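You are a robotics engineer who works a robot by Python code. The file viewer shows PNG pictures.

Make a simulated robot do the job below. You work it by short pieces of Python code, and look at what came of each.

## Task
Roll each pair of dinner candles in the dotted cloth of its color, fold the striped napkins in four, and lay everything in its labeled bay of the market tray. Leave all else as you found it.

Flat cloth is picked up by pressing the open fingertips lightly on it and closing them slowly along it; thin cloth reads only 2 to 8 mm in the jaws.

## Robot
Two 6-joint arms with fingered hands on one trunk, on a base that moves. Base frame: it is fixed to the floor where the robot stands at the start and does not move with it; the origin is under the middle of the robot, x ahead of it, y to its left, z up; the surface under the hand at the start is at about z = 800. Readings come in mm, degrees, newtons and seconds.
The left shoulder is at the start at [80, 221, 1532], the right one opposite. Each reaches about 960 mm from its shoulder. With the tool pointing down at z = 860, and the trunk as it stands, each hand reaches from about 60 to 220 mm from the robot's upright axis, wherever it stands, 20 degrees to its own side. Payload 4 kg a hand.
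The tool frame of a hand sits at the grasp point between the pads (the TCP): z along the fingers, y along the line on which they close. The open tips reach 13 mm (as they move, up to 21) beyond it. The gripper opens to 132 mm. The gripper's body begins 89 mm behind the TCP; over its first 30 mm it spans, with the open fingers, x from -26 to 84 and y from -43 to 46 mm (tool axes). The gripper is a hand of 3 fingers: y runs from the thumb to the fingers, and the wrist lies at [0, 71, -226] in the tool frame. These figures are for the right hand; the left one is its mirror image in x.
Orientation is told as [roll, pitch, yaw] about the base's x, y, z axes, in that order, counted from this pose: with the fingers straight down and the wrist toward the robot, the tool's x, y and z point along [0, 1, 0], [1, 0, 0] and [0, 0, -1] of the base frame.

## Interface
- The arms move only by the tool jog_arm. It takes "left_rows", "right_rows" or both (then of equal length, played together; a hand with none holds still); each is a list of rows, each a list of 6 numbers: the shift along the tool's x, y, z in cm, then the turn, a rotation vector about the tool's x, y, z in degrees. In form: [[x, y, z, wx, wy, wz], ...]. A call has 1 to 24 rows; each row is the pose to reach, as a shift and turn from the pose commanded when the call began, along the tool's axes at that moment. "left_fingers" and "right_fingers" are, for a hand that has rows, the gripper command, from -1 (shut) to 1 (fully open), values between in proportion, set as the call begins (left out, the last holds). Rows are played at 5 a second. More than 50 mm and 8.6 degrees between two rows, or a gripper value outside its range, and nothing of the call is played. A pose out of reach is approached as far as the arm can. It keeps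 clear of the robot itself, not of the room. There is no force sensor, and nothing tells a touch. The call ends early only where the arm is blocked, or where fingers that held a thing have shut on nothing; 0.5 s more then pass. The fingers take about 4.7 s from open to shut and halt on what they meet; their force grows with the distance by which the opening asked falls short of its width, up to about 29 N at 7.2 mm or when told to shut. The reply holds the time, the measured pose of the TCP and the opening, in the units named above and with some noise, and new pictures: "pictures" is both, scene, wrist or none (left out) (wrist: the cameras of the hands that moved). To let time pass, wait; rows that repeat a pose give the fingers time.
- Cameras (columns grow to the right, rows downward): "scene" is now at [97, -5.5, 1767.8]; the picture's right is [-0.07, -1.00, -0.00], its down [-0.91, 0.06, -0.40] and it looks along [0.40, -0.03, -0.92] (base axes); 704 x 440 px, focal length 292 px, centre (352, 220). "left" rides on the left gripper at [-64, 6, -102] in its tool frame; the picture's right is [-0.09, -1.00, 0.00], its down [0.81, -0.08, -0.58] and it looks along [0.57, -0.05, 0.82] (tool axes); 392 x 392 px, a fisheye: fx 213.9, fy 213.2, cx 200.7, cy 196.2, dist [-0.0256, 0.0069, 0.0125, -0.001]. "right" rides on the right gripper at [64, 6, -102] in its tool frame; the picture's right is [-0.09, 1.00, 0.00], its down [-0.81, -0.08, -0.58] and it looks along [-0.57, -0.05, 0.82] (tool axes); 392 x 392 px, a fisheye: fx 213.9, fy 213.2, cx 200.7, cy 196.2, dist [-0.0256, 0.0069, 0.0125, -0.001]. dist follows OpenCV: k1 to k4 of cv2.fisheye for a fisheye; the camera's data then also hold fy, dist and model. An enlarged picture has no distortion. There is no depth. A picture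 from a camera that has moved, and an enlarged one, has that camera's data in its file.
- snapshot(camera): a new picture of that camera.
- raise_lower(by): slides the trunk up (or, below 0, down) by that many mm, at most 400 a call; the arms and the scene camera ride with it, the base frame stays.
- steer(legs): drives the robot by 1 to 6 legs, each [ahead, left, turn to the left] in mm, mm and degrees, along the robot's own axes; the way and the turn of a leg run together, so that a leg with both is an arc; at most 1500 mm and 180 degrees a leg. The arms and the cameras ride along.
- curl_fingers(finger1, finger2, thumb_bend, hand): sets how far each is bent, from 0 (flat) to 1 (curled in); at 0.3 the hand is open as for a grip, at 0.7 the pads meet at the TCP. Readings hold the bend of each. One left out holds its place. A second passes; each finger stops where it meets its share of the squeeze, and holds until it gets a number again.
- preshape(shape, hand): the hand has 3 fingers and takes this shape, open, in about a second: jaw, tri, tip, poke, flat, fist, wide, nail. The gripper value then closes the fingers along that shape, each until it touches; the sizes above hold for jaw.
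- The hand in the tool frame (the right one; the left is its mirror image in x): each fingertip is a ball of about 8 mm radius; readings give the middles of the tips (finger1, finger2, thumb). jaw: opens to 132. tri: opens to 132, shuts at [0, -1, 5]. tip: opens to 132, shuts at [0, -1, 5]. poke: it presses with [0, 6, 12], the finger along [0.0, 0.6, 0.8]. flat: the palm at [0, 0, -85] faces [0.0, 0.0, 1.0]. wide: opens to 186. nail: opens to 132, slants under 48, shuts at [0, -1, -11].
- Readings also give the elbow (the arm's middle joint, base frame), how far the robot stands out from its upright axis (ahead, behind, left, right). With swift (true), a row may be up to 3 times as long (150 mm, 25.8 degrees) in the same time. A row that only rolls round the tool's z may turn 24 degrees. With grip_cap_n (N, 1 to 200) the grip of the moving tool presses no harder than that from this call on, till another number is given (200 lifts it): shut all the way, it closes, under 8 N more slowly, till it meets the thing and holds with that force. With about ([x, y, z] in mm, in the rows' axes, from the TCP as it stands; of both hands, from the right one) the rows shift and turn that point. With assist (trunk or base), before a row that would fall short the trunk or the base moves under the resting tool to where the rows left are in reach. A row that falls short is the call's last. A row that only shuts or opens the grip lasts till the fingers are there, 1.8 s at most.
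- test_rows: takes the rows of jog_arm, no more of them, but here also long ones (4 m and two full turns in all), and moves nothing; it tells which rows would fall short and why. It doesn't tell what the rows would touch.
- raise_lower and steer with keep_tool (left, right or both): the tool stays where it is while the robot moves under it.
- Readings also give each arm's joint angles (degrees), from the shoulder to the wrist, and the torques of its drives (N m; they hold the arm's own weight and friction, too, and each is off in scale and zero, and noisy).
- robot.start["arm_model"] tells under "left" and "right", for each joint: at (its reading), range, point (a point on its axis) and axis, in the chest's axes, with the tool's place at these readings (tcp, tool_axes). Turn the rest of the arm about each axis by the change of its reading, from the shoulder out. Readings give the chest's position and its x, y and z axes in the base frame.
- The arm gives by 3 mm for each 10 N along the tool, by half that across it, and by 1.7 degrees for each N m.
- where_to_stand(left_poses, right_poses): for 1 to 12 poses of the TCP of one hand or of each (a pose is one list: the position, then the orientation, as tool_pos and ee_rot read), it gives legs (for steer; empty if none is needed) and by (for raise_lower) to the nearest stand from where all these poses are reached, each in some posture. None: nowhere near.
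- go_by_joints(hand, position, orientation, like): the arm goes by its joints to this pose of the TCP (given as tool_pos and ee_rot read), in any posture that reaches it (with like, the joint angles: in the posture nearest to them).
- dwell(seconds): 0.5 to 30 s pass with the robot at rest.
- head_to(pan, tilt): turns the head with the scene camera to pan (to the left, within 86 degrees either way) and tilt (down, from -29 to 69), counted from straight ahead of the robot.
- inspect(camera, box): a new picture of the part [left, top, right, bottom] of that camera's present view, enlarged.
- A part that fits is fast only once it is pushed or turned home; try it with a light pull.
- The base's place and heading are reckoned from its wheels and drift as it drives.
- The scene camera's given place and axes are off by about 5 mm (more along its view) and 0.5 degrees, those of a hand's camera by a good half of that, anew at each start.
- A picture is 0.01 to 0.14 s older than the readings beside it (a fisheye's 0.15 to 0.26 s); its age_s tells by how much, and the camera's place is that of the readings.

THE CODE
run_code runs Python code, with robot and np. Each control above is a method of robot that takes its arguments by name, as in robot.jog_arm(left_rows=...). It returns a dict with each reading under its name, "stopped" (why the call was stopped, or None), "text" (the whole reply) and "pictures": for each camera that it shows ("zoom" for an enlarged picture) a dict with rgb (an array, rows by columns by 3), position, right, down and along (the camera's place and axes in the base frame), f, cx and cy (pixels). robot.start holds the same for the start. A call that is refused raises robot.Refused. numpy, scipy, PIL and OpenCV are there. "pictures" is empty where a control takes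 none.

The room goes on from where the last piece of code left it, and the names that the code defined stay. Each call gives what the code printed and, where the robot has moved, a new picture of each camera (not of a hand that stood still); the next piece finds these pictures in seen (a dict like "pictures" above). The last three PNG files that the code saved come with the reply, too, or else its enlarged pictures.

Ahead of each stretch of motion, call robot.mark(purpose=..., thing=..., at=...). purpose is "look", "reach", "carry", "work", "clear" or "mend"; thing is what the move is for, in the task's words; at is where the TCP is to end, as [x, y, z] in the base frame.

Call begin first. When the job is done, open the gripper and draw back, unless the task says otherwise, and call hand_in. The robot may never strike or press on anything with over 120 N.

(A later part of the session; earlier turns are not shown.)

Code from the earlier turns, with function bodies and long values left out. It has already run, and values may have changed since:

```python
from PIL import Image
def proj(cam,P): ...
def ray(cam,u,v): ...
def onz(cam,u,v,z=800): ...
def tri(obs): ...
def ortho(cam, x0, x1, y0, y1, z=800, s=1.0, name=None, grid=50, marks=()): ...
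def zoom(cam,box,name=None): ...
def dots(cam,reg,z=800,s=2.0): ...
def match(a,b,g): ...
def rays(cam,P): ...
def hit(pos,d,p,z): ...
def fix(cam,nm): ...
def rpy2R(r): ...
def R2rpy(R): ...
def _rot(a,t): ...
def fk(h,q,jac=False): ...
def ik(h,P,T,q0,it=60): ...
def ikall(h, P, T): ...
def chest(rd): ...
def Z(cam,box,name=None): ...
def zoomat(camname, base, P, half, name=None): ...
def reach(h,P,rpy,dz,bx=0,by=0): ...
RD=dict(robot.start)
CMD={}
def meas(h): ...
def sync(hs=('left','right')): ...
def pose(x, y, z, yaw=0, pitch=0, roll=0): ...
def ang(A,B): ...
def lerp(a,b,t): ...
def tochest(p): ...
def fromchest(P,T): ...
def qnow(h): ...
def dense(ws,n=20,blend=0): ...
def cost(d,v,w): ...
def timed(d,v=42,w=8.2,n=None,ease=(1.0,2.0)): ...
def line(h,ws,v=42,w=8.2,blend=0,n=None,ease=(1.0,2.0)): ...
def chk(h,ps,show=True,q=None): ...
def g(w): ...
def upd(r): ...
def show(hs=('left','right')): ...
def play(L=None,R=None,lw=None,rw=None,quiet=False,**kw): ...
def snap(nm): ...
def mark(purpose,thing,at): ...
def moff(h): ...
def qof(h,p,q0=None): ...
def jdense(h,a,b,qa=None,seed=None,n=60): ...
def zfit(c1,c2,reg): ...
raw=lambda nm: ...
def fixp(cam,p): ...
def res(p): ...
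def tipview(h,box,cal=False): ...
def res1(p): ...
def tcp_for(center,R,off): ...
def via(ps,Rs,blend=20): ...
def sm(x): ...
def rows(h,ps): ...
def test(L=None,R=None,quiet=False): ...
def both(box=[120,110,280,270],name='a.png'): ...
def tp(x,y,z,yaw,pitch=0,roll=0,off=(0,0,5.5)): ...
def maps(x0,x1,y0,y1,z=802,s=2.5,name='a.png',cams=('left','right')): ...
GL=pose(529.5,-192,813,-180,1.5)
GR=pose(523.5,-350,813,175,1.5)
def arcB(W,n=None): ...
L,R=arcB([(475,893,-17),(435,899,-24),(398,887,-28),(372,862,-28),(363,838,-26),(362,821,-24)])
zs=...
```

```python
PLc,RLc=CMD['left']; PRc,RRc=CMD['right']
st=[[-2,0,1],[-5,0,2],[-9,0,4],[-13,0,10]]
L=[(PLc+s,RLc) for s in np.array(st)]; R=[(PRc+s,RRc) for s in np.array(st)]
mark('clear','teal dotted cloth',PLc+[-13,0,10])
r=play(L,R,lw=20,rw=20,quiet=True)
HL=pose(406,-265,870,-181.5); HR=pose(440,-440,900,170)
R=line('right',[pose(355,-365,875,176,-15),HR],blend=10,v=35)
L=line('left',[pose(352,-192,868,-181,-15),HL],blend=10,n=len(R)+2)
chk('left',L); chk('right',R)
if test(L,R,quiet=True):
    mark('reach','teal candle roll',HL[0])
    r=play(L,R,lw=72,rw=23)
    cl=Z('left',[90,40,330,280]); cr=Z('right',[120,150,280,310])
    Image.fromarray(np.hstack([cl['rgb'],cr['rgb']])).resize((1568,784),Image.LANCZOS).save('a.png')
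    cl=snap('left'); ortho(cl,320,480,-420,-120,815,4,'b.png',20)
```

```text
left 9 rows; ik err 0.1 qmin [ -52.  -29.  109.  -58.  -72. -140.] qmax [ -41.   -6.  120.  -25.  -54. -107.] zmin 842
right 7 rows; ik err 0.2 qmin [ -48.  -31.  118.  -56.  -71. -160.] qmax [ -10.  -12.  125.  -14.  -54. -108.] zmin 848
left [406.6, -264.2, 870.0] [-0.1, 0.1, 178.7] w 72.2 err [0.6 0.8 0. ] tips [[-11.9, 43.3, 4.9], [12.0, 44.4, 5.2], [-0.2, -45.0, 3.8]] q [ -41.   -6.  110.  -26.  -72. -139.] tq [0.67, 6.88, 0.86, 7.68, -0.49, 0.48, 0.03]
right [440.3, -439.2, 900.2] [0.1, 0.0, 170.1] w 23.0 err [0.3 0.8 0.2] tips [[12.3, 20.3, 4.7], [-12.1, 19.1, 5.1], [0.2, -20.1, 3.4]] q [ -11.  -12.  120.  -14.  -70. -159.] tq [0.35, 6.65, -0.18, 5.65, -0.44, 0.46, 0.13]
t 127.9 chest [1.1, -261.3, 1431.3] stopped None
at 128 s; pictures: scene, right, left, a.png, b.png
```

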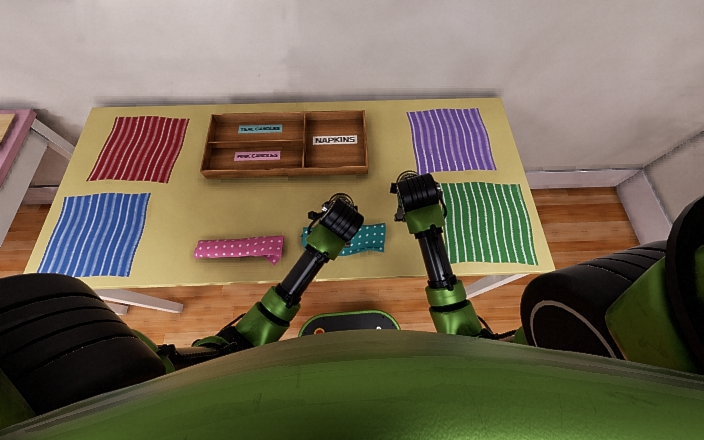

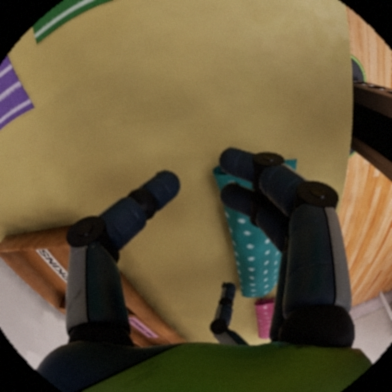

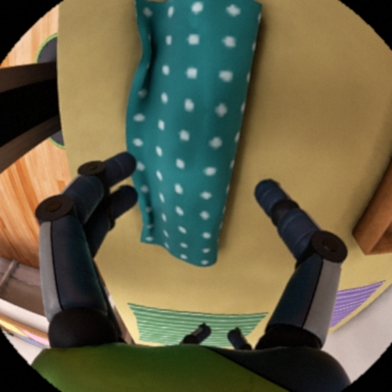

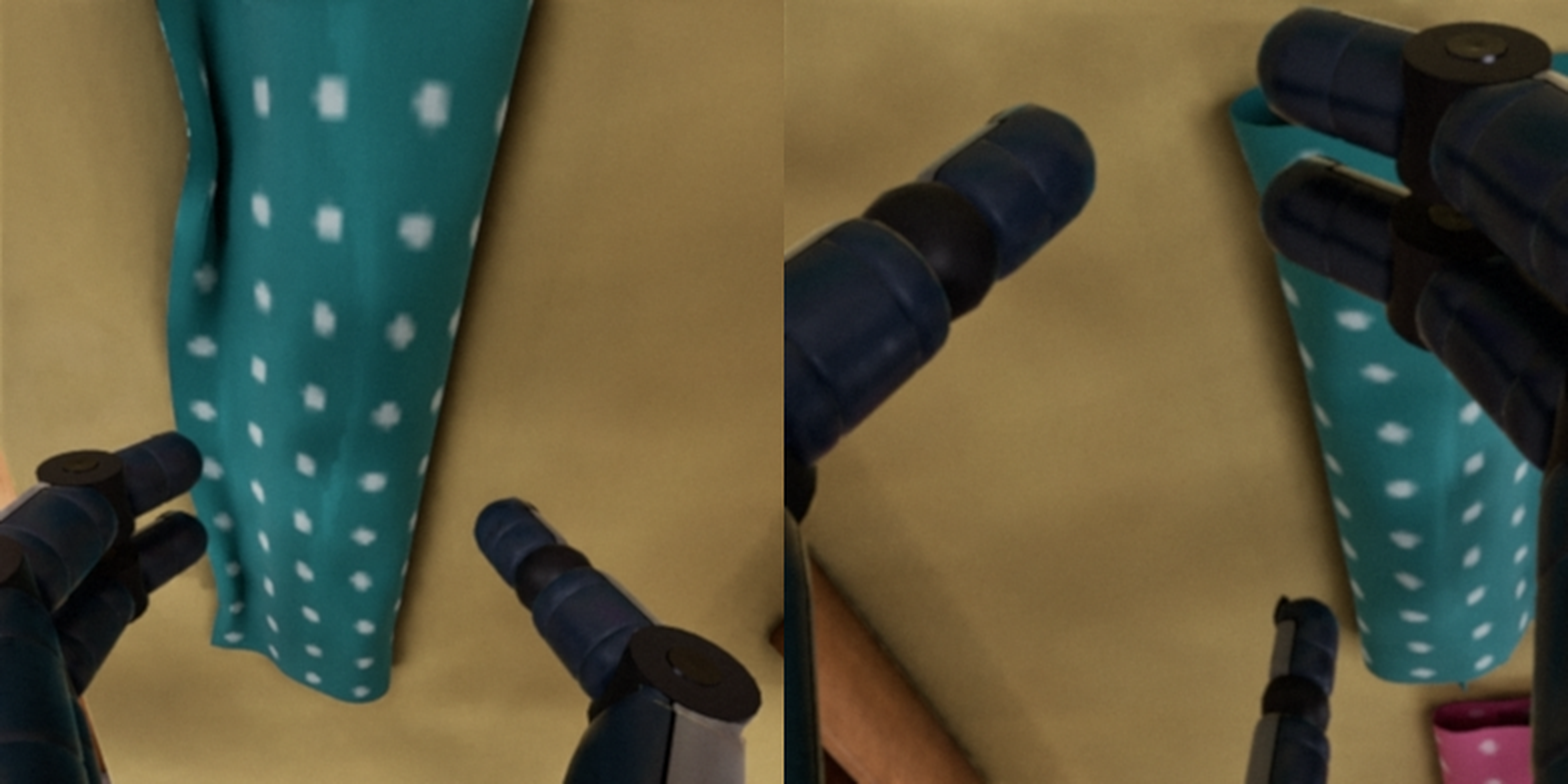

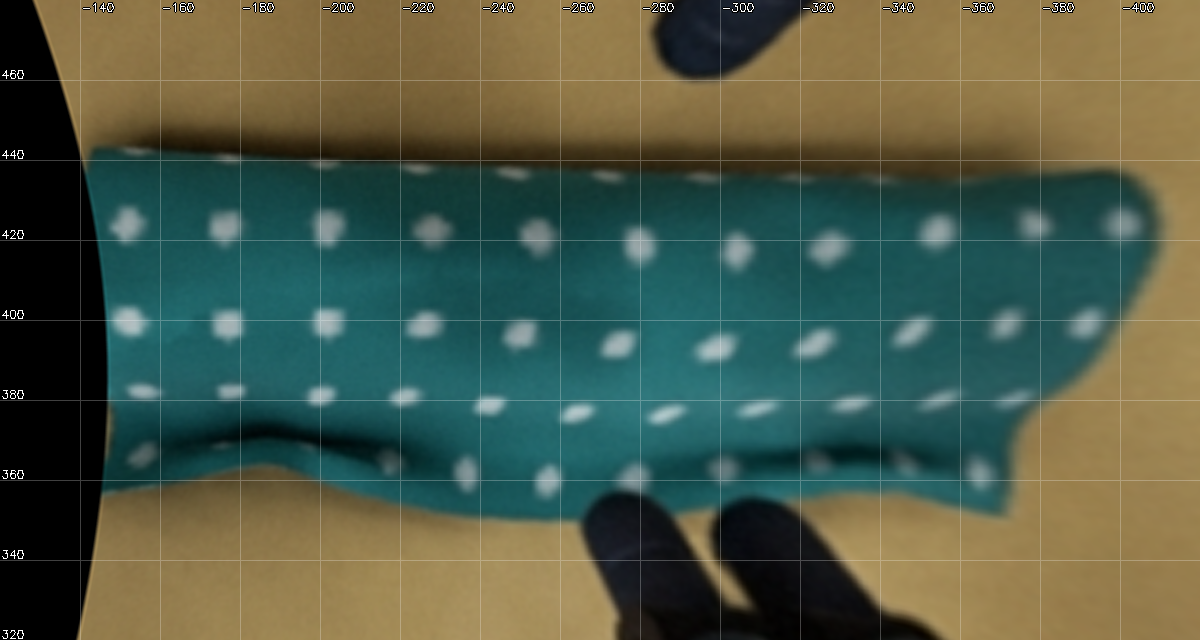

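```python
G=pose(410,-264,817.5,-181.5)
mark('reach','teal candle roll',G[0])
r=play(line('left',[G],v=22),quiet=True)
r=play([G],lw=0,grip_cap_n=10)
t=np.array(RD['left_fingertips']); Fo=(0,t[:2,1].mean(),t[:2,2].mean()); print(Fo)
b=Z('left',[90,60,310,280],'a.png')
```

```text
left [410.4, -263.7, 817.8] [-0.1, 0.2, 178.7] w 38.2 err [0.4 0.3 0.3] tips [[-11.8, 7.2, 5.5], [12.4, 6.3, 5.8], [0.1, -48.6, 4.7]] q [ -41.   -6.  101.  -27.  -64. -135.] tq [-0.06, 8.22, 0.07, 7.19, -0.51, 0.64, 0.09]
t 133.0 chest [1.0, -261.4, 1431.3] stopped None
(0, np.float64(6.75), np.float64(5.65))
at 133 s; pictures: scene, left, a.png
```

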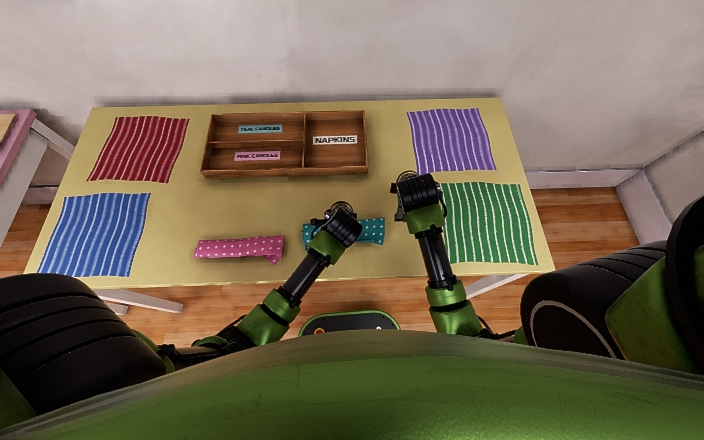

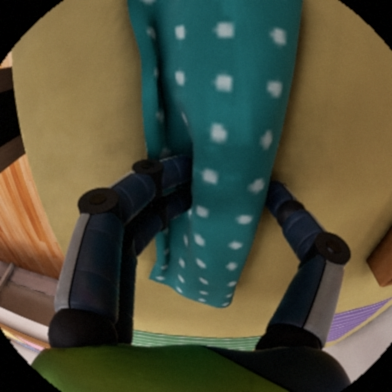

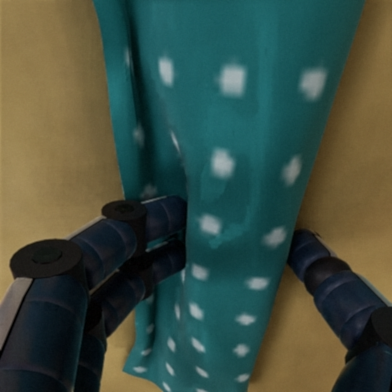

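```python
W=[(408,835,-3),(440,862,-25),(490,862,-52),(500,852,-56),(480,834,-56),(455,824,-52),(436,818,-38),(424,815,-18),(418,814,0)]
L=line('left',[tp(x,-264,z,-182,p,off=Fo) for x,z,p in W],v=17,w=8,blend=4)
chk('left',L)
if test(L,quiet=True):
    mark('work','teal candle roll',L[-1][0])
    r=play(L)
    b=Z('left',[90,60,310,280]); cr=Z('right',[120,150,280,310])
    Image.fromarray(np.hstack([b['rgb'],cr['rgb']])).resize((1568,784),Image.LANCZOS).save('a.png'); zs=Z('scene',[290,190,400,275],'c.png')
```

```text
left 20 rows; ik err 0.1 qmin [ -55.  -14.   83. -111.  -65. -138.] qmax [-39.  -5. 107. -25. -48. -66.] zmin 820
left [425.3, -263.8, 819.3] [0.1, 0.0, 177.9] w 36.7 err [ 0.6  0.4 -0.4] tips [[-11.8, 9.1, 4.7], [12.1, 7.5, 7.4], [0.1, -48.6, 4.7]] q [ -39.   -5.  100.  -25.  -63. -138.] tq [0.54, 8.84, 0.67, 7.23, -0.36, 0.47, 0.0]
t 137.4 chest [1.4, -261.5, 1431.3] stopped None
at 137 s; pictures: scene, left, a.png, c.png
```

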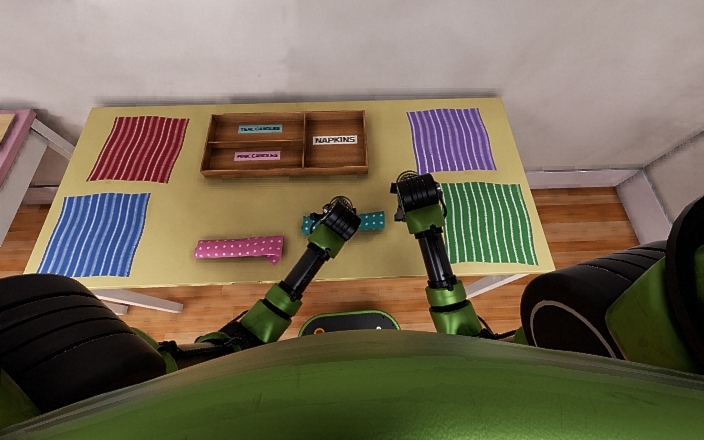

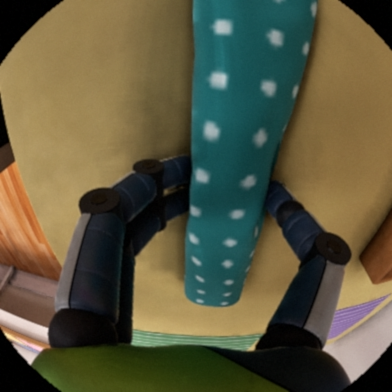

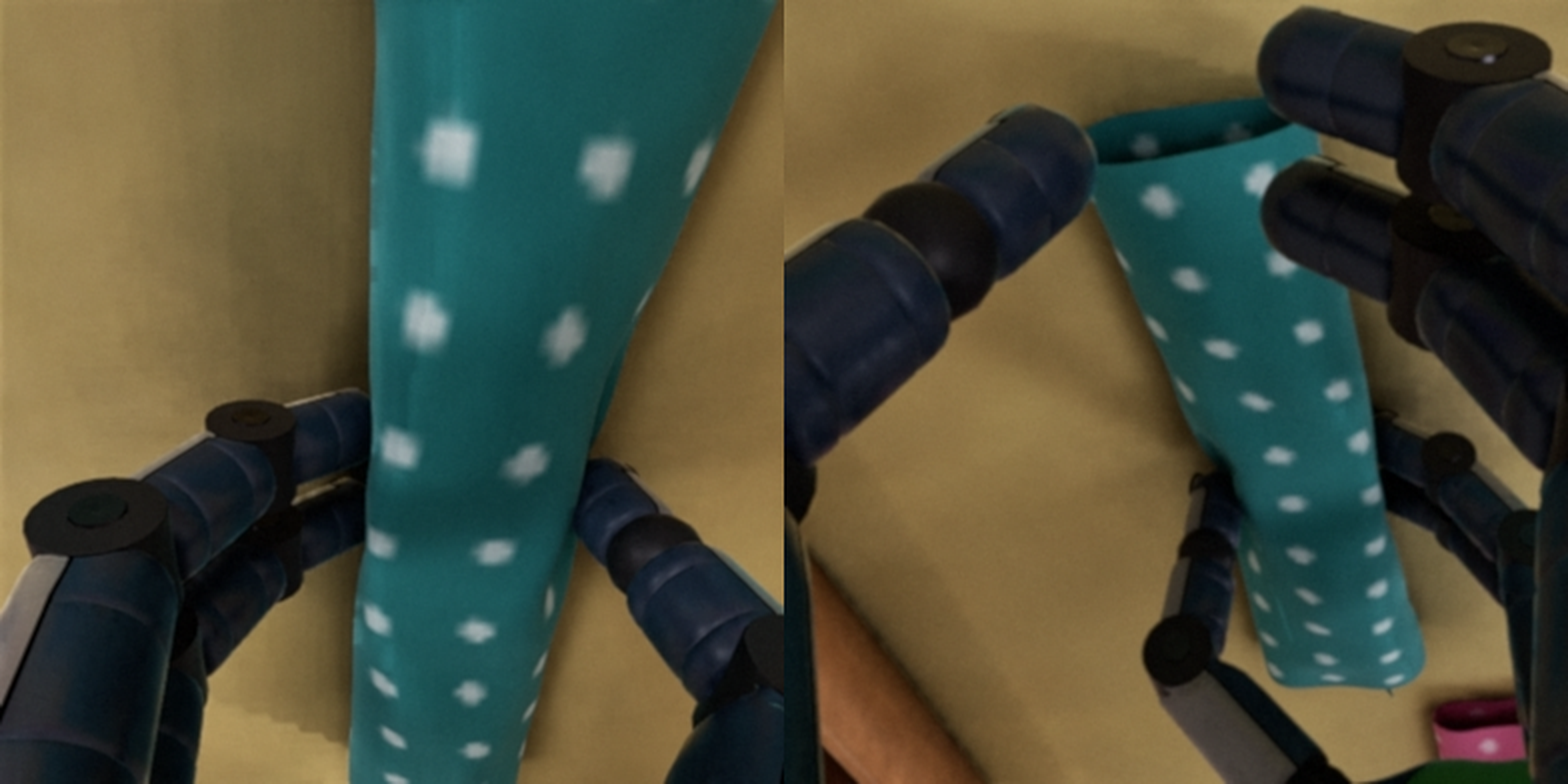

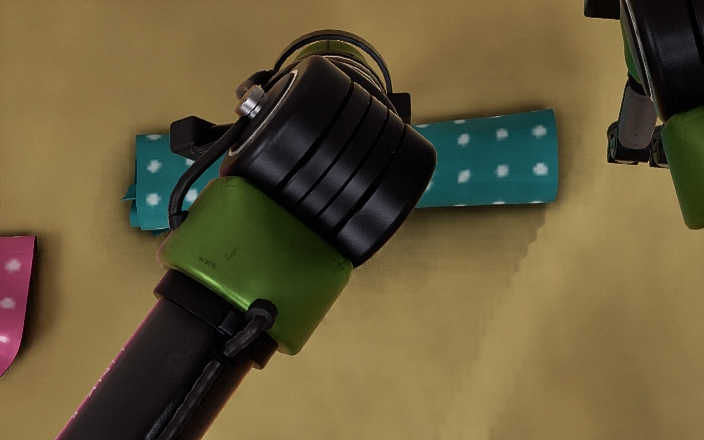

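```python
P0,Rq=CMD['left']
mark('clear','teal candle roll',P0+[0,0,50])
r=play([CMD['left']],lw=58,quiet=True)
L=line('left',[pose(430,-264,872,-182),pose(580,-172,905,-180)],blend=12)
R=line('right',[pose(565,-388,905,172)],n=len(L),ease=(3,2))
chk('left',L); chk('right',R)
if test(L,R,quiet=True):
    mark('reach','green striped napkin',[545,-630,905])
    r=play(L,R)
    zs=Z('scene',[285,205,405,280],'a.png')
    r=robot.steer(legs=[[-35,-455,0]]); upd(r); sync(); show(); print(RD['robot x, y, heading'],r['stopped'])
    zs=Z('scene',[270,150,440,290]); ortho(zs,250,620,-900,-540,802,2.4,'b.png',20); maps(440,640,-900,-560,802,2.2,'c.png')
```

```text
left 7 rows; ik err 0.2 qmin [ -39.   -4.   95.  -25.  -71. -162.] qmax [ -17.   11.  107.  -12.  -67. -140.] zmin 840
right 7 rows; ik err 0.1 qmin [ -14.  -11.   99.  -15.  -71. -159.] qmax [ -11.    8.  119.  -14.  -70. -158.] zmin 900
left [579.7, -170.9, 904.8] [0.1, 0.2, 179.8] w 57.9 err [-0.3  1.1 -0.2] tips [[-12.0, 37.5, 4.9], [11.9, 36.7, 4.9], [0.0, -38.4, 3.3]] q [ -17.   11.   96.  -12.  -68. -163.] tq [0.54, 13.46, 1.87, 7.73, -0.12, 0.51, -0.06]
right [565.3, -387.2, 905.1] [0.2, -0.1, 172.1] w 23.0 err [0.3 0.8 0.1] tips [[12.3, 20.3, 4.7], [-12.1, 19.1, 5.1], [0.2, -20.1, 3.4]] q [ -14.    8.  100.  -15.  -70. -158.] tq [0.65, 12.74, -0.27, 5.53, -0.37, 0.53, 0.06]
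t 141.7 chest [2.5, -261.1, 1431.3] stopped None
left [541.0, -639.0, 904.7] [0.2, 0.2, 179.3] w 57.9 err [0. 0. 0.] tips [[-12.0, 37.5, 4.9], [11.9, 36.7, 4.9], [0.0, -38.4, 3.3]] q [ -17.   11.   96.  -12.  -68. -163.] tq [-0.64, 13.48, 0.62, 6.66, -0.26, 0.53, -0.04]
right [524.4, -854.7, 905.3] [0.3, -0.1, 171.6] w 23.0 err [0. 0. 0.] tips [[12.3, 20.3, 4.7], [-12.1, 19.1, 5.1], [0.2, -20.1, 3.4]] q [ -14.    8.  100.  -15.  -70. -158.] tq [1.38, 12.39, -0.17, 5.55, -0.34, 0.45, 0.02]
t 144.7 chest [-37.1, -723.2, 1431.3] stopped None
[-43.2, -727.7, -0.9] None
at 145 s; pictures: scene, right, left, a.png, b.png, c.png
```

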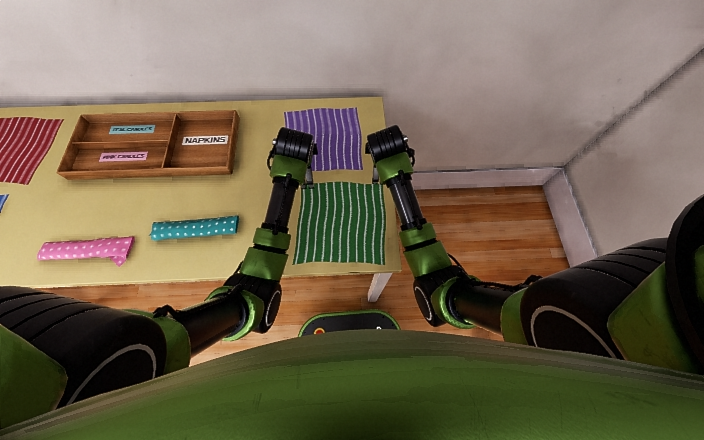

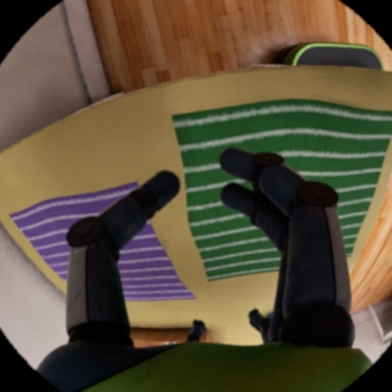

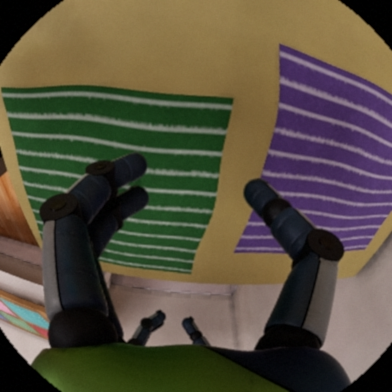

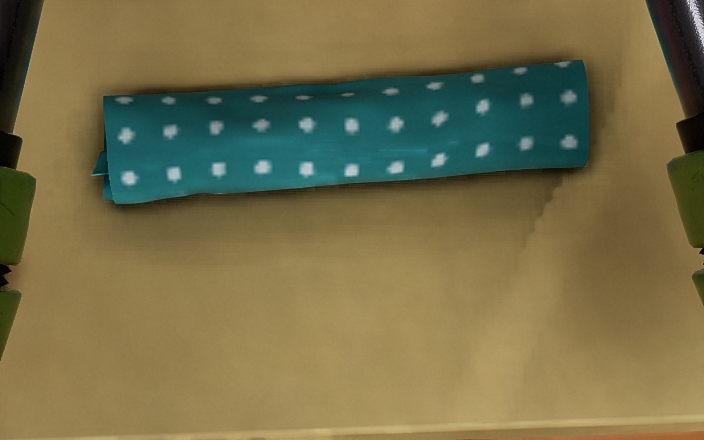

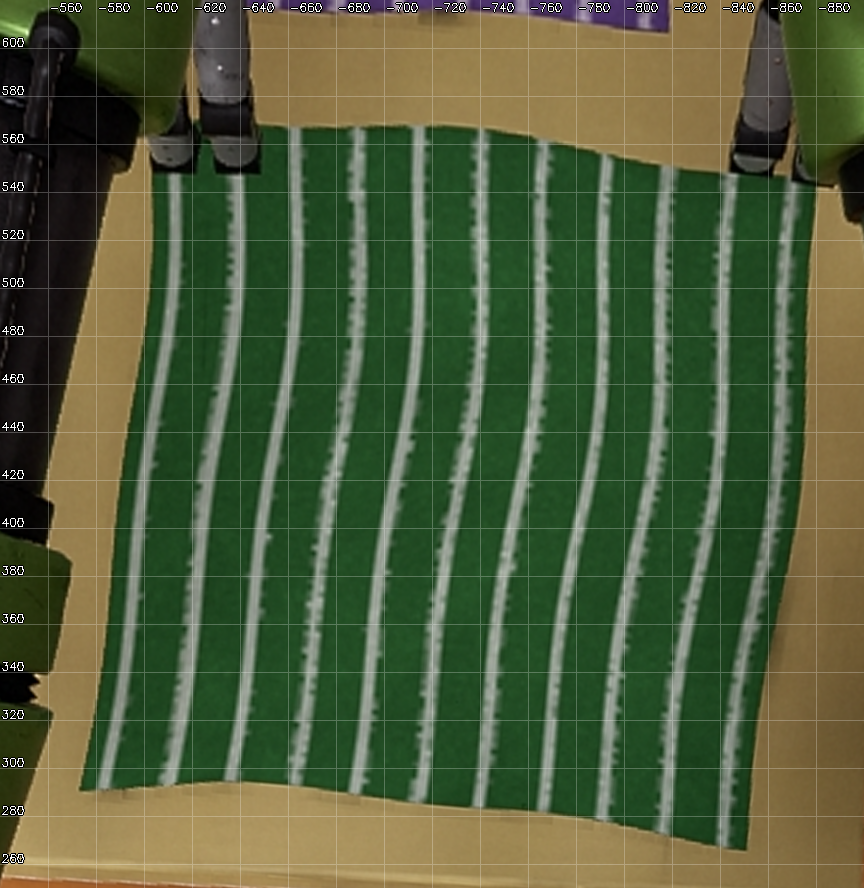

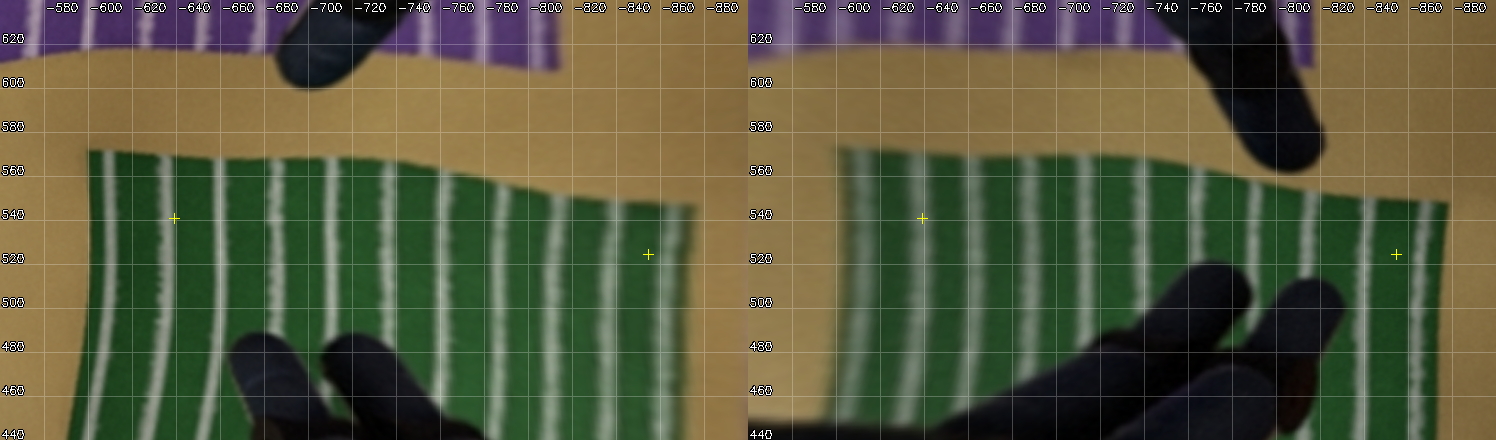

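```python
HL=pose(547.5,-639,836,-183,1.5); HR=pose(529,-836,836,175,1.5)
L=line('left',[HL],v=18); R=line('right',[HR],n=len(L))
chk('left',L); chk('right',R)
if test(L,R,quiet=True):
    mark('reach','green striped napkin',HL[0])
    r=play(L,R,lw=23,rw=23); maps(480,620,-900,-560,802,2.2,'c.png')
```

```text
left 6 rows; ik err 0.2 qmin [ -17.   11.   83.  -11.  -67. -164.] qmax [ -16.   12.   94.  -10.  -58. -163.] zmin 836
right 6 rows; ik err 0.2 qmin [ -16.    8.   87.  -15.  -69. -158.] qmax [ -14.    9.   98.  -14.  -60. -157.] zmin 836
left [547.0, -641.5, 836.7] [-0.1, -1.5, 177.1] w 22.4 err [-0.5 -2.5  0.7] tips [[-12.7, 19.7, 4.7], [12.1, 19.0, 5.0], [0.2, -20.5, 4.5]] q [ -16.   12.   83.  -10.  -58. -164.] tq [1.33, 12.66, 1.18, 6.79, -0.37, 0.54, 0.0]
right [528.5, -837.4, 836.1] [0.1, -1.4, 174.8] w 23.0 err [-0.5 -1.4  0.1] tips [[12.3, 20.3, 4.7], [-12.1, 19.1, 5.1], [0.2, -20.1, 3.4]] q [ -16.    9.   87.  -15.  -60. -156.] tq [0.45, 13.91, -0.31, 5.19, -0.42, 0.36, 0.14]
t 147.0 chest [-37.4, -726.4, 1431.3] stopped None
at 147 s; pictures: scene, right, left, c.png
```

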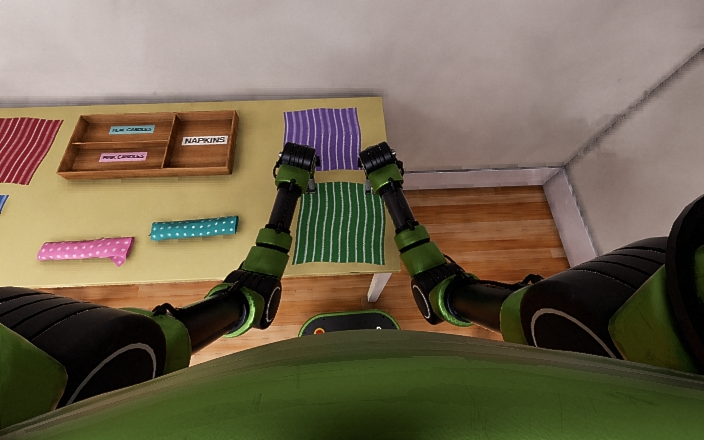

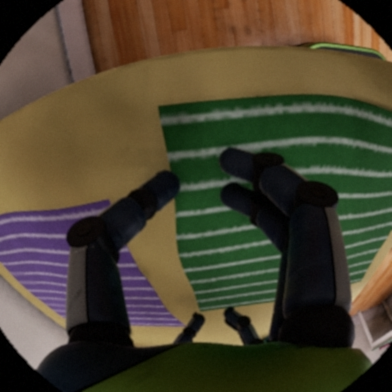

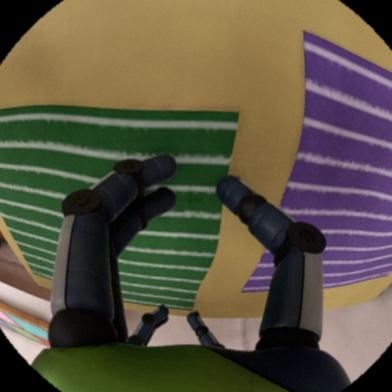

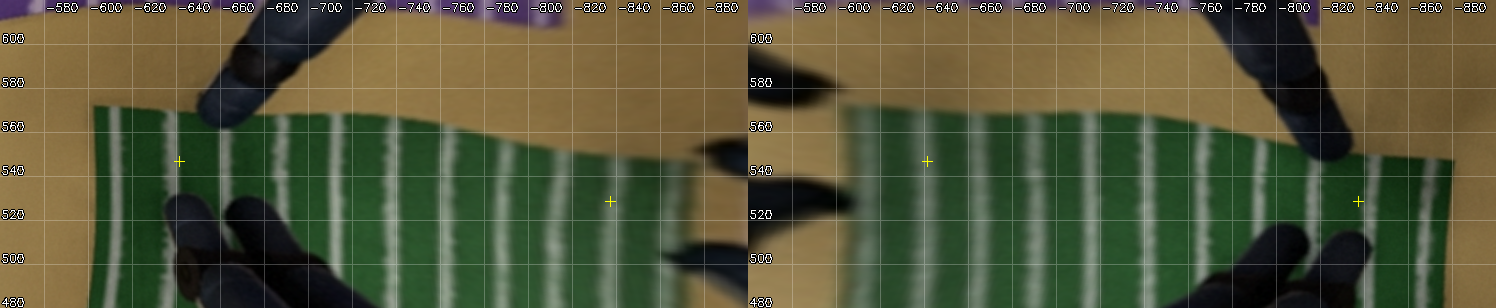

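```python
GL=pose(547.5,-639,812.8,-183,1.5); GR=pose(529,-838,812.8,175,1.5)
L=line('left',[GL],v=14,ease=(.5,2)); R=line('right',[GR],n=len(L),ease=(.5,2))
r=play(L,R)
mark('work','green striped napkin',GL[0])
r=play([GL],[GR],lw=0,rw=0,grip_cap_n=15)
both(name='b.png'); zs=Z('scene',[270,150,440,290]); ortho(zs,250,620,-900,-540,802,2.4,'c.png',20);
```

```text
left [547.7, -641.4, 815.5] [-0.1, -1.2, 177.1] w 22.8 err [ 0.2 -2.4  2.7] tips [[-12.7, 19.7, 4.7], [12.1, 19.0, 5.0], [-0.8, -20.5, 3.8]] q [ -16.   12.   79.  -11.  -54. -163.] tq [0.27, 11.73, 1.98, 4.93, 0.03, 0.34, -0.08]
right [528.6, -839.0, 815.6] [0.0, -1.1, 174.8] w 23.4 err [-0.4 -1.   2.8] tips [[12.3, 20.3, 4.7], [-12.1, 19.1, 5.1], [0.2, -20.1, 3.4]] q [ -16.    9.   83.  -15.  -56. -155.] tq [0.78, 10.84, -0.15, 3.92, -0.24, -0.22, 0.04]
t 148.1 chest [-38.6, -726.2, 1431.5] stopped None
left [547.4, -641.9, 815.1] [0.0, -1.4, 177.1] w 0.0 err [-0.1 -2.9  2.3] tips [[-11.9, 1.2, 4.5], [12.6, 1.2, 5.3], [0.4, -3.2, 3.7]] q [ -16.   12.   79.  -11.  -54. -163.] tq [1.29, 12.08, 0.36, 5.89, -0.36, 0.18, -0.09]
right [528.7, -838.6, 816.2] [0.0, -1.2, 174.8] w 0.0 err [-0.3 -0.6  3.4] tips [[12.1, 3.6, 5.3], [-12.6, 4.9, 4.2], [-0.1, -6.0, 3.4]] q [ -16.    9.   84.  -15.  -56. -155.] tq [1.2, 10.79, -0.21, 3.71, -0.5, -0.18, -0.09]
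t 150.1 chest [-38.8, -726.3, 1431.4] stopped None
at 150 s; pictures: scene, right, left, b.png, c.png
```

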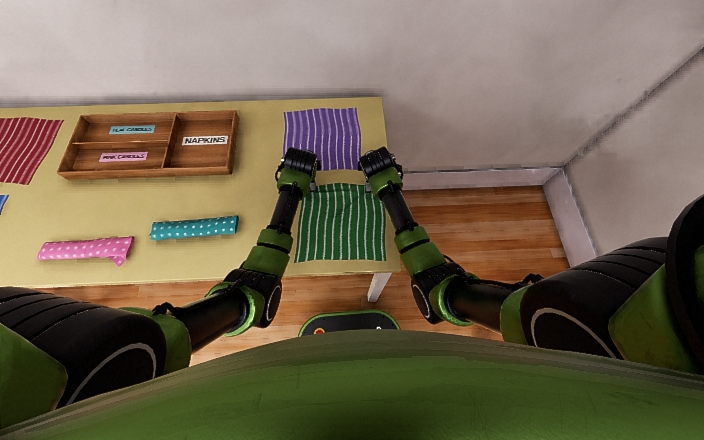

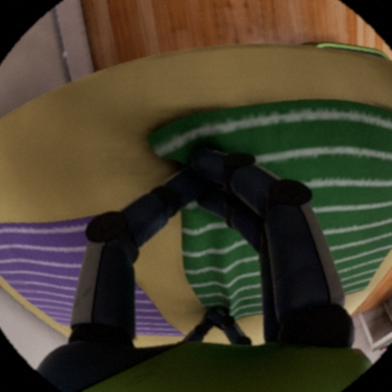

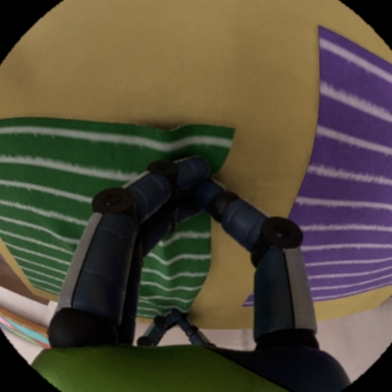

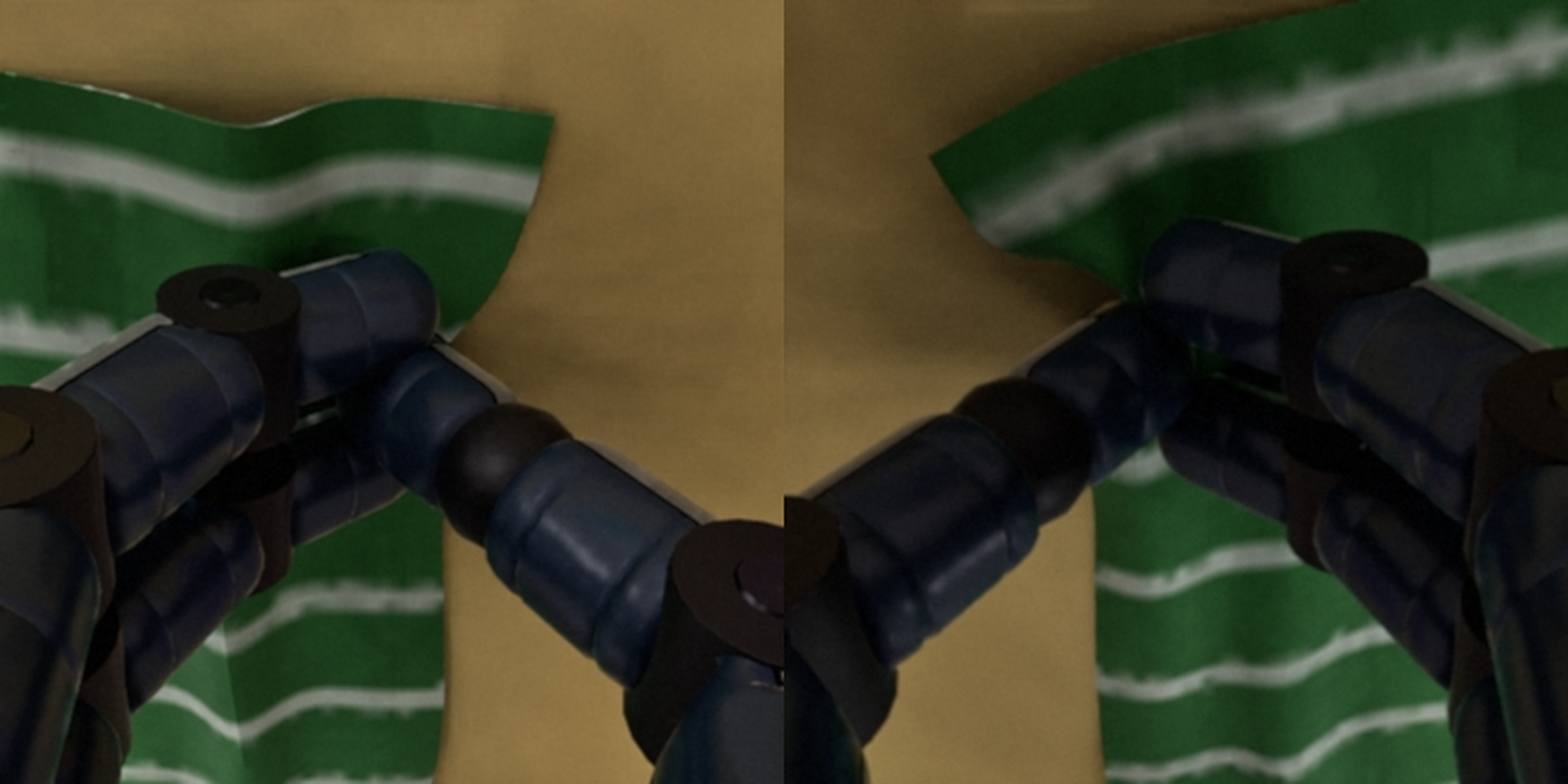

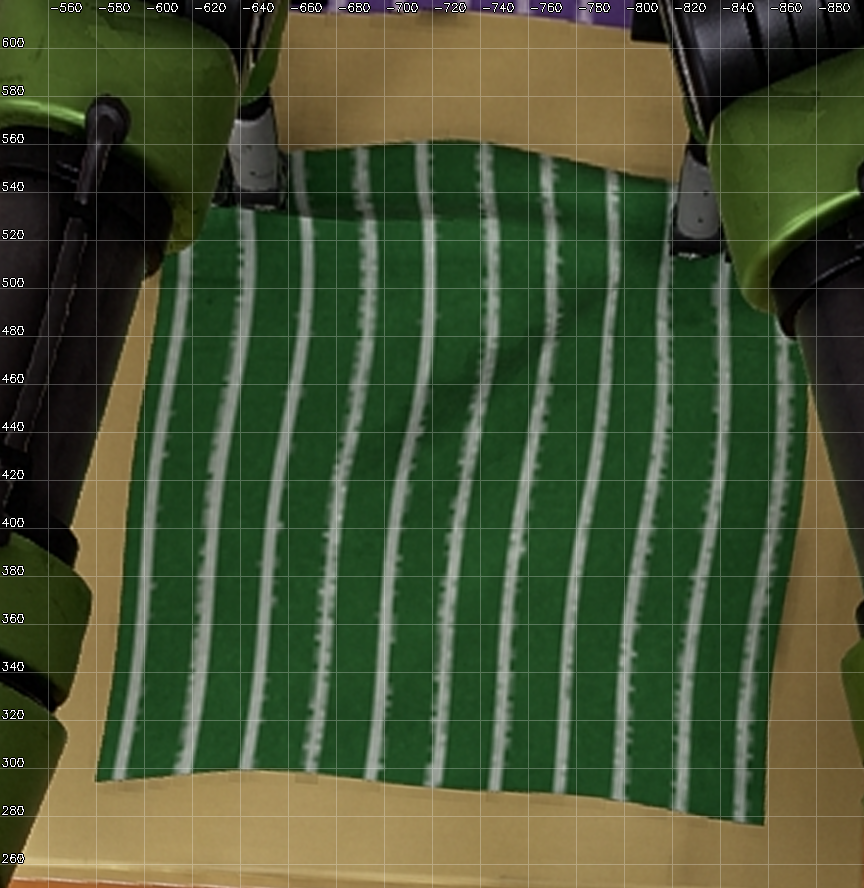

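```python
a=Z('left',[120,105,250,235]); b=Z('left',[120,215,250,345]); c_=Z('right',[140,110,240,210]); d_=Z('right',[170,220,290,340])
gam=lambda im:(255*(im/255.)**.6).astype(np.uint8)
Image.fromarray(np.hstack([gam(a['rgb']),gam(b['rgb'])])).resize((1568,784),Image.LANCZOS).save('a.png')
Image.fromarray(np.hstack([gam(c_['rgb']),gam(d_['rgb'])])).resize((1568,784),Image.LANCZOS).save('b.png')
zs=Z('scene',[295,170,395,232],'c.png')
```

```text
at 150 s; pictures: a.png, b.png, c.png
```

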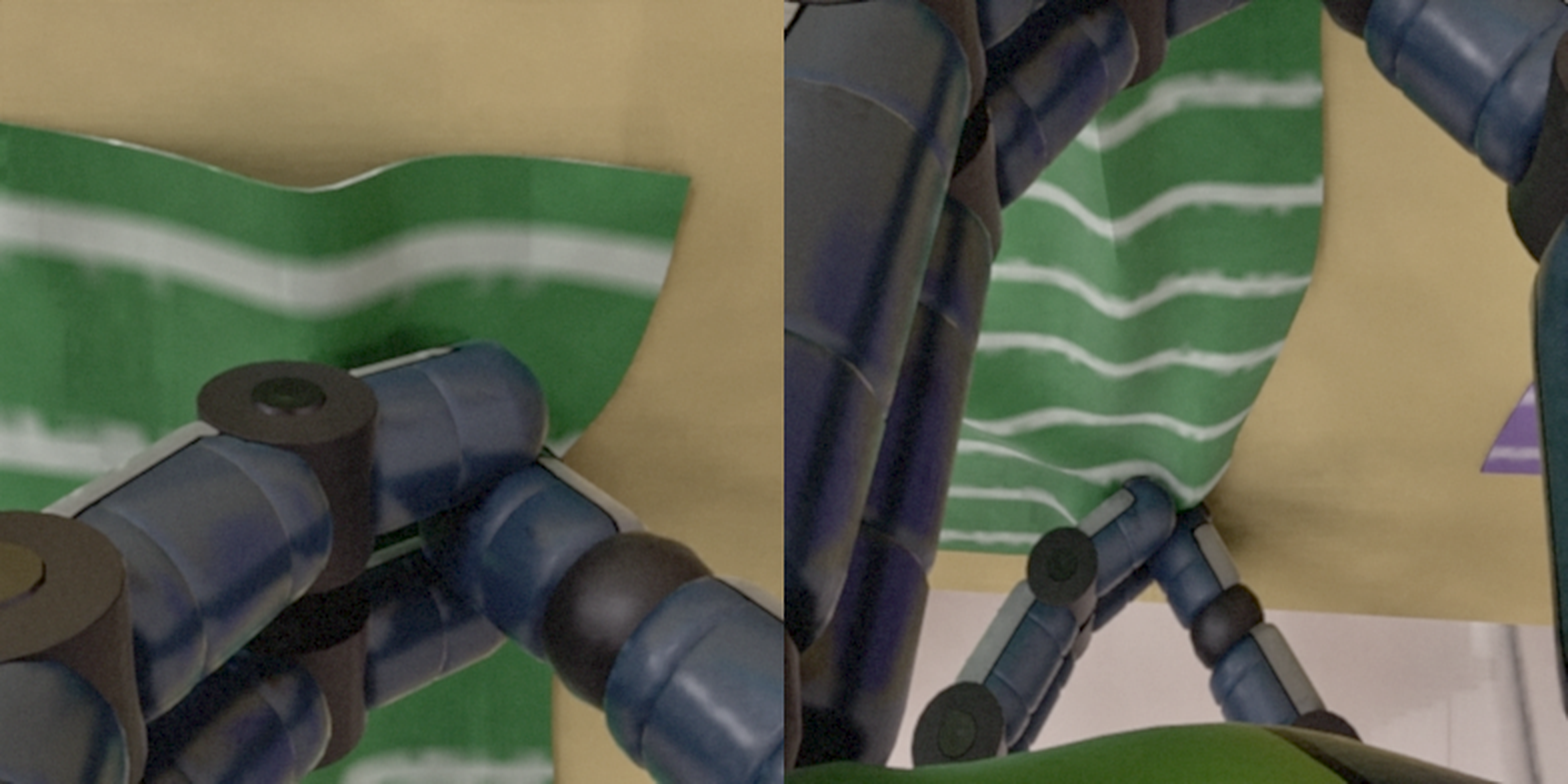

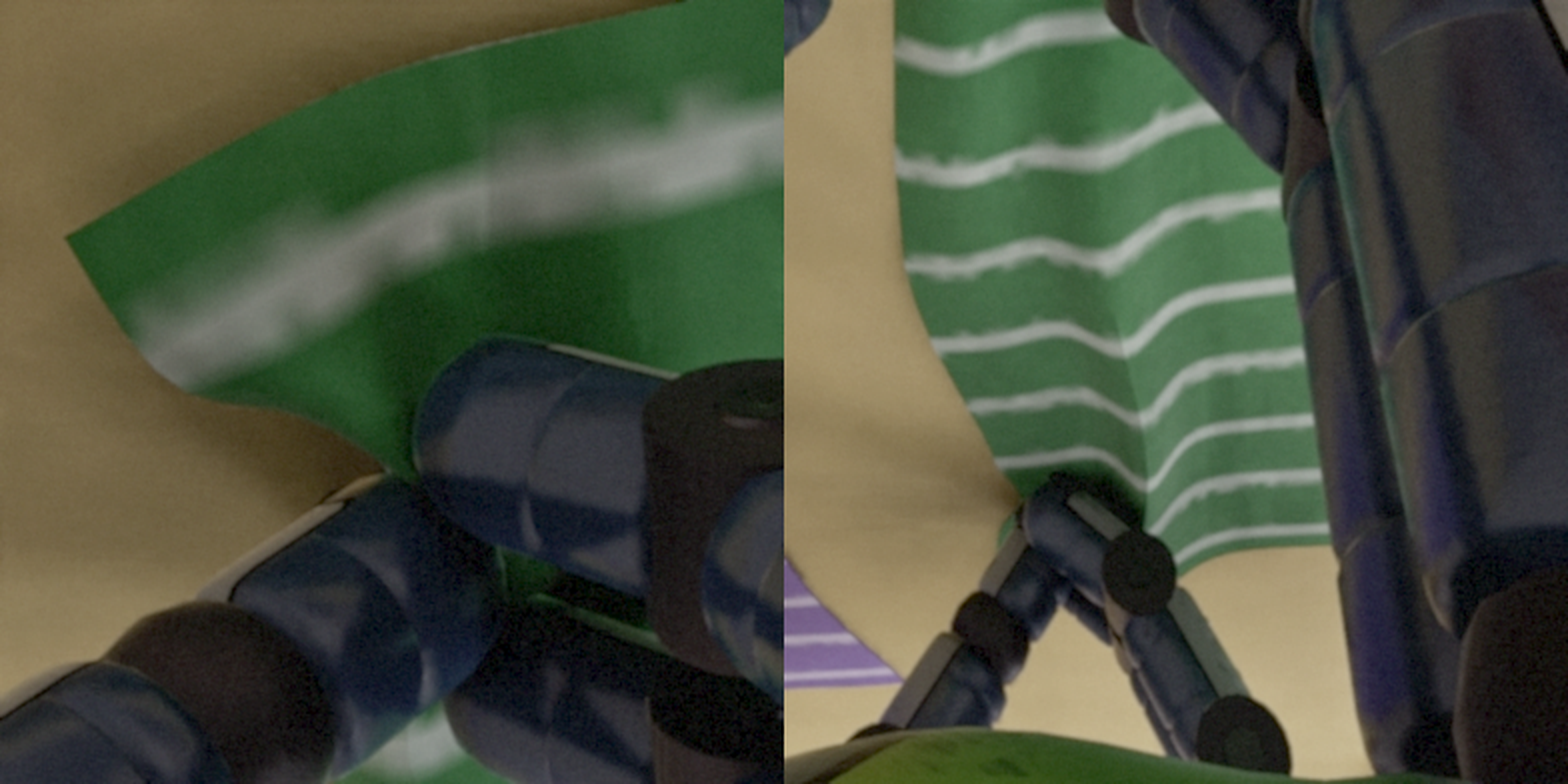

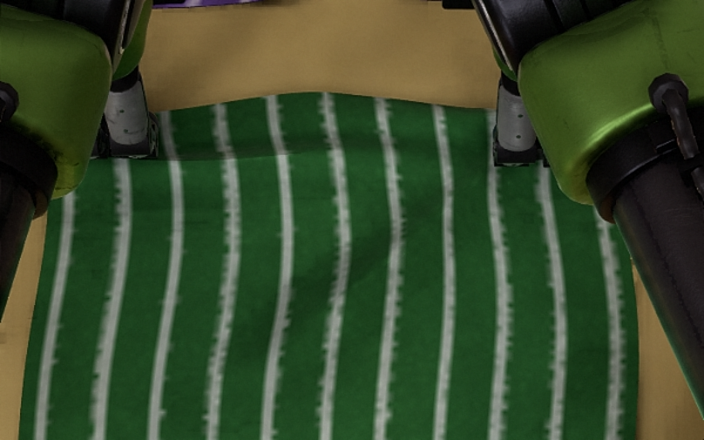

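```python
HL=pose(541,-636,832,-183,0)
mark('mend','green striped napkin',HL[0])
r=play(line('left',[pose(547.5,-639,826,-183,1),HL],v=8),lw=29)
a=Z('left',[110,95,290,275]); b=Z('right',[170,220,290,340])
Image.fromarray(np.hstack([gam(a['rgb']),gam(b['rgb'])])).resize((1568,784),Image.LANCZOS).save('b.png')
maps(460,600,-760,-580,802,4,'c.png')
```

```text
left [540.6, -638.0, 832.3] [0.0, 0.0, 177.1] w 29.8 err [-0.4 -2.   0.3] tips [[-11.8, 21.5, 4.7], [12.2, 22.5, 5.1], [0.3, -24.3, 3.6]] q [ -16.   10.   85.  -11.  -56. -163.] tq [1.29, 13.1, 1.43, 7.33, -0.01, 0.45, -0.03]
t 151.4 chest [-38.2, -726.1, 1431.4] stopped None
at 151 s; pictures: scene, left, b.png, c.png
```

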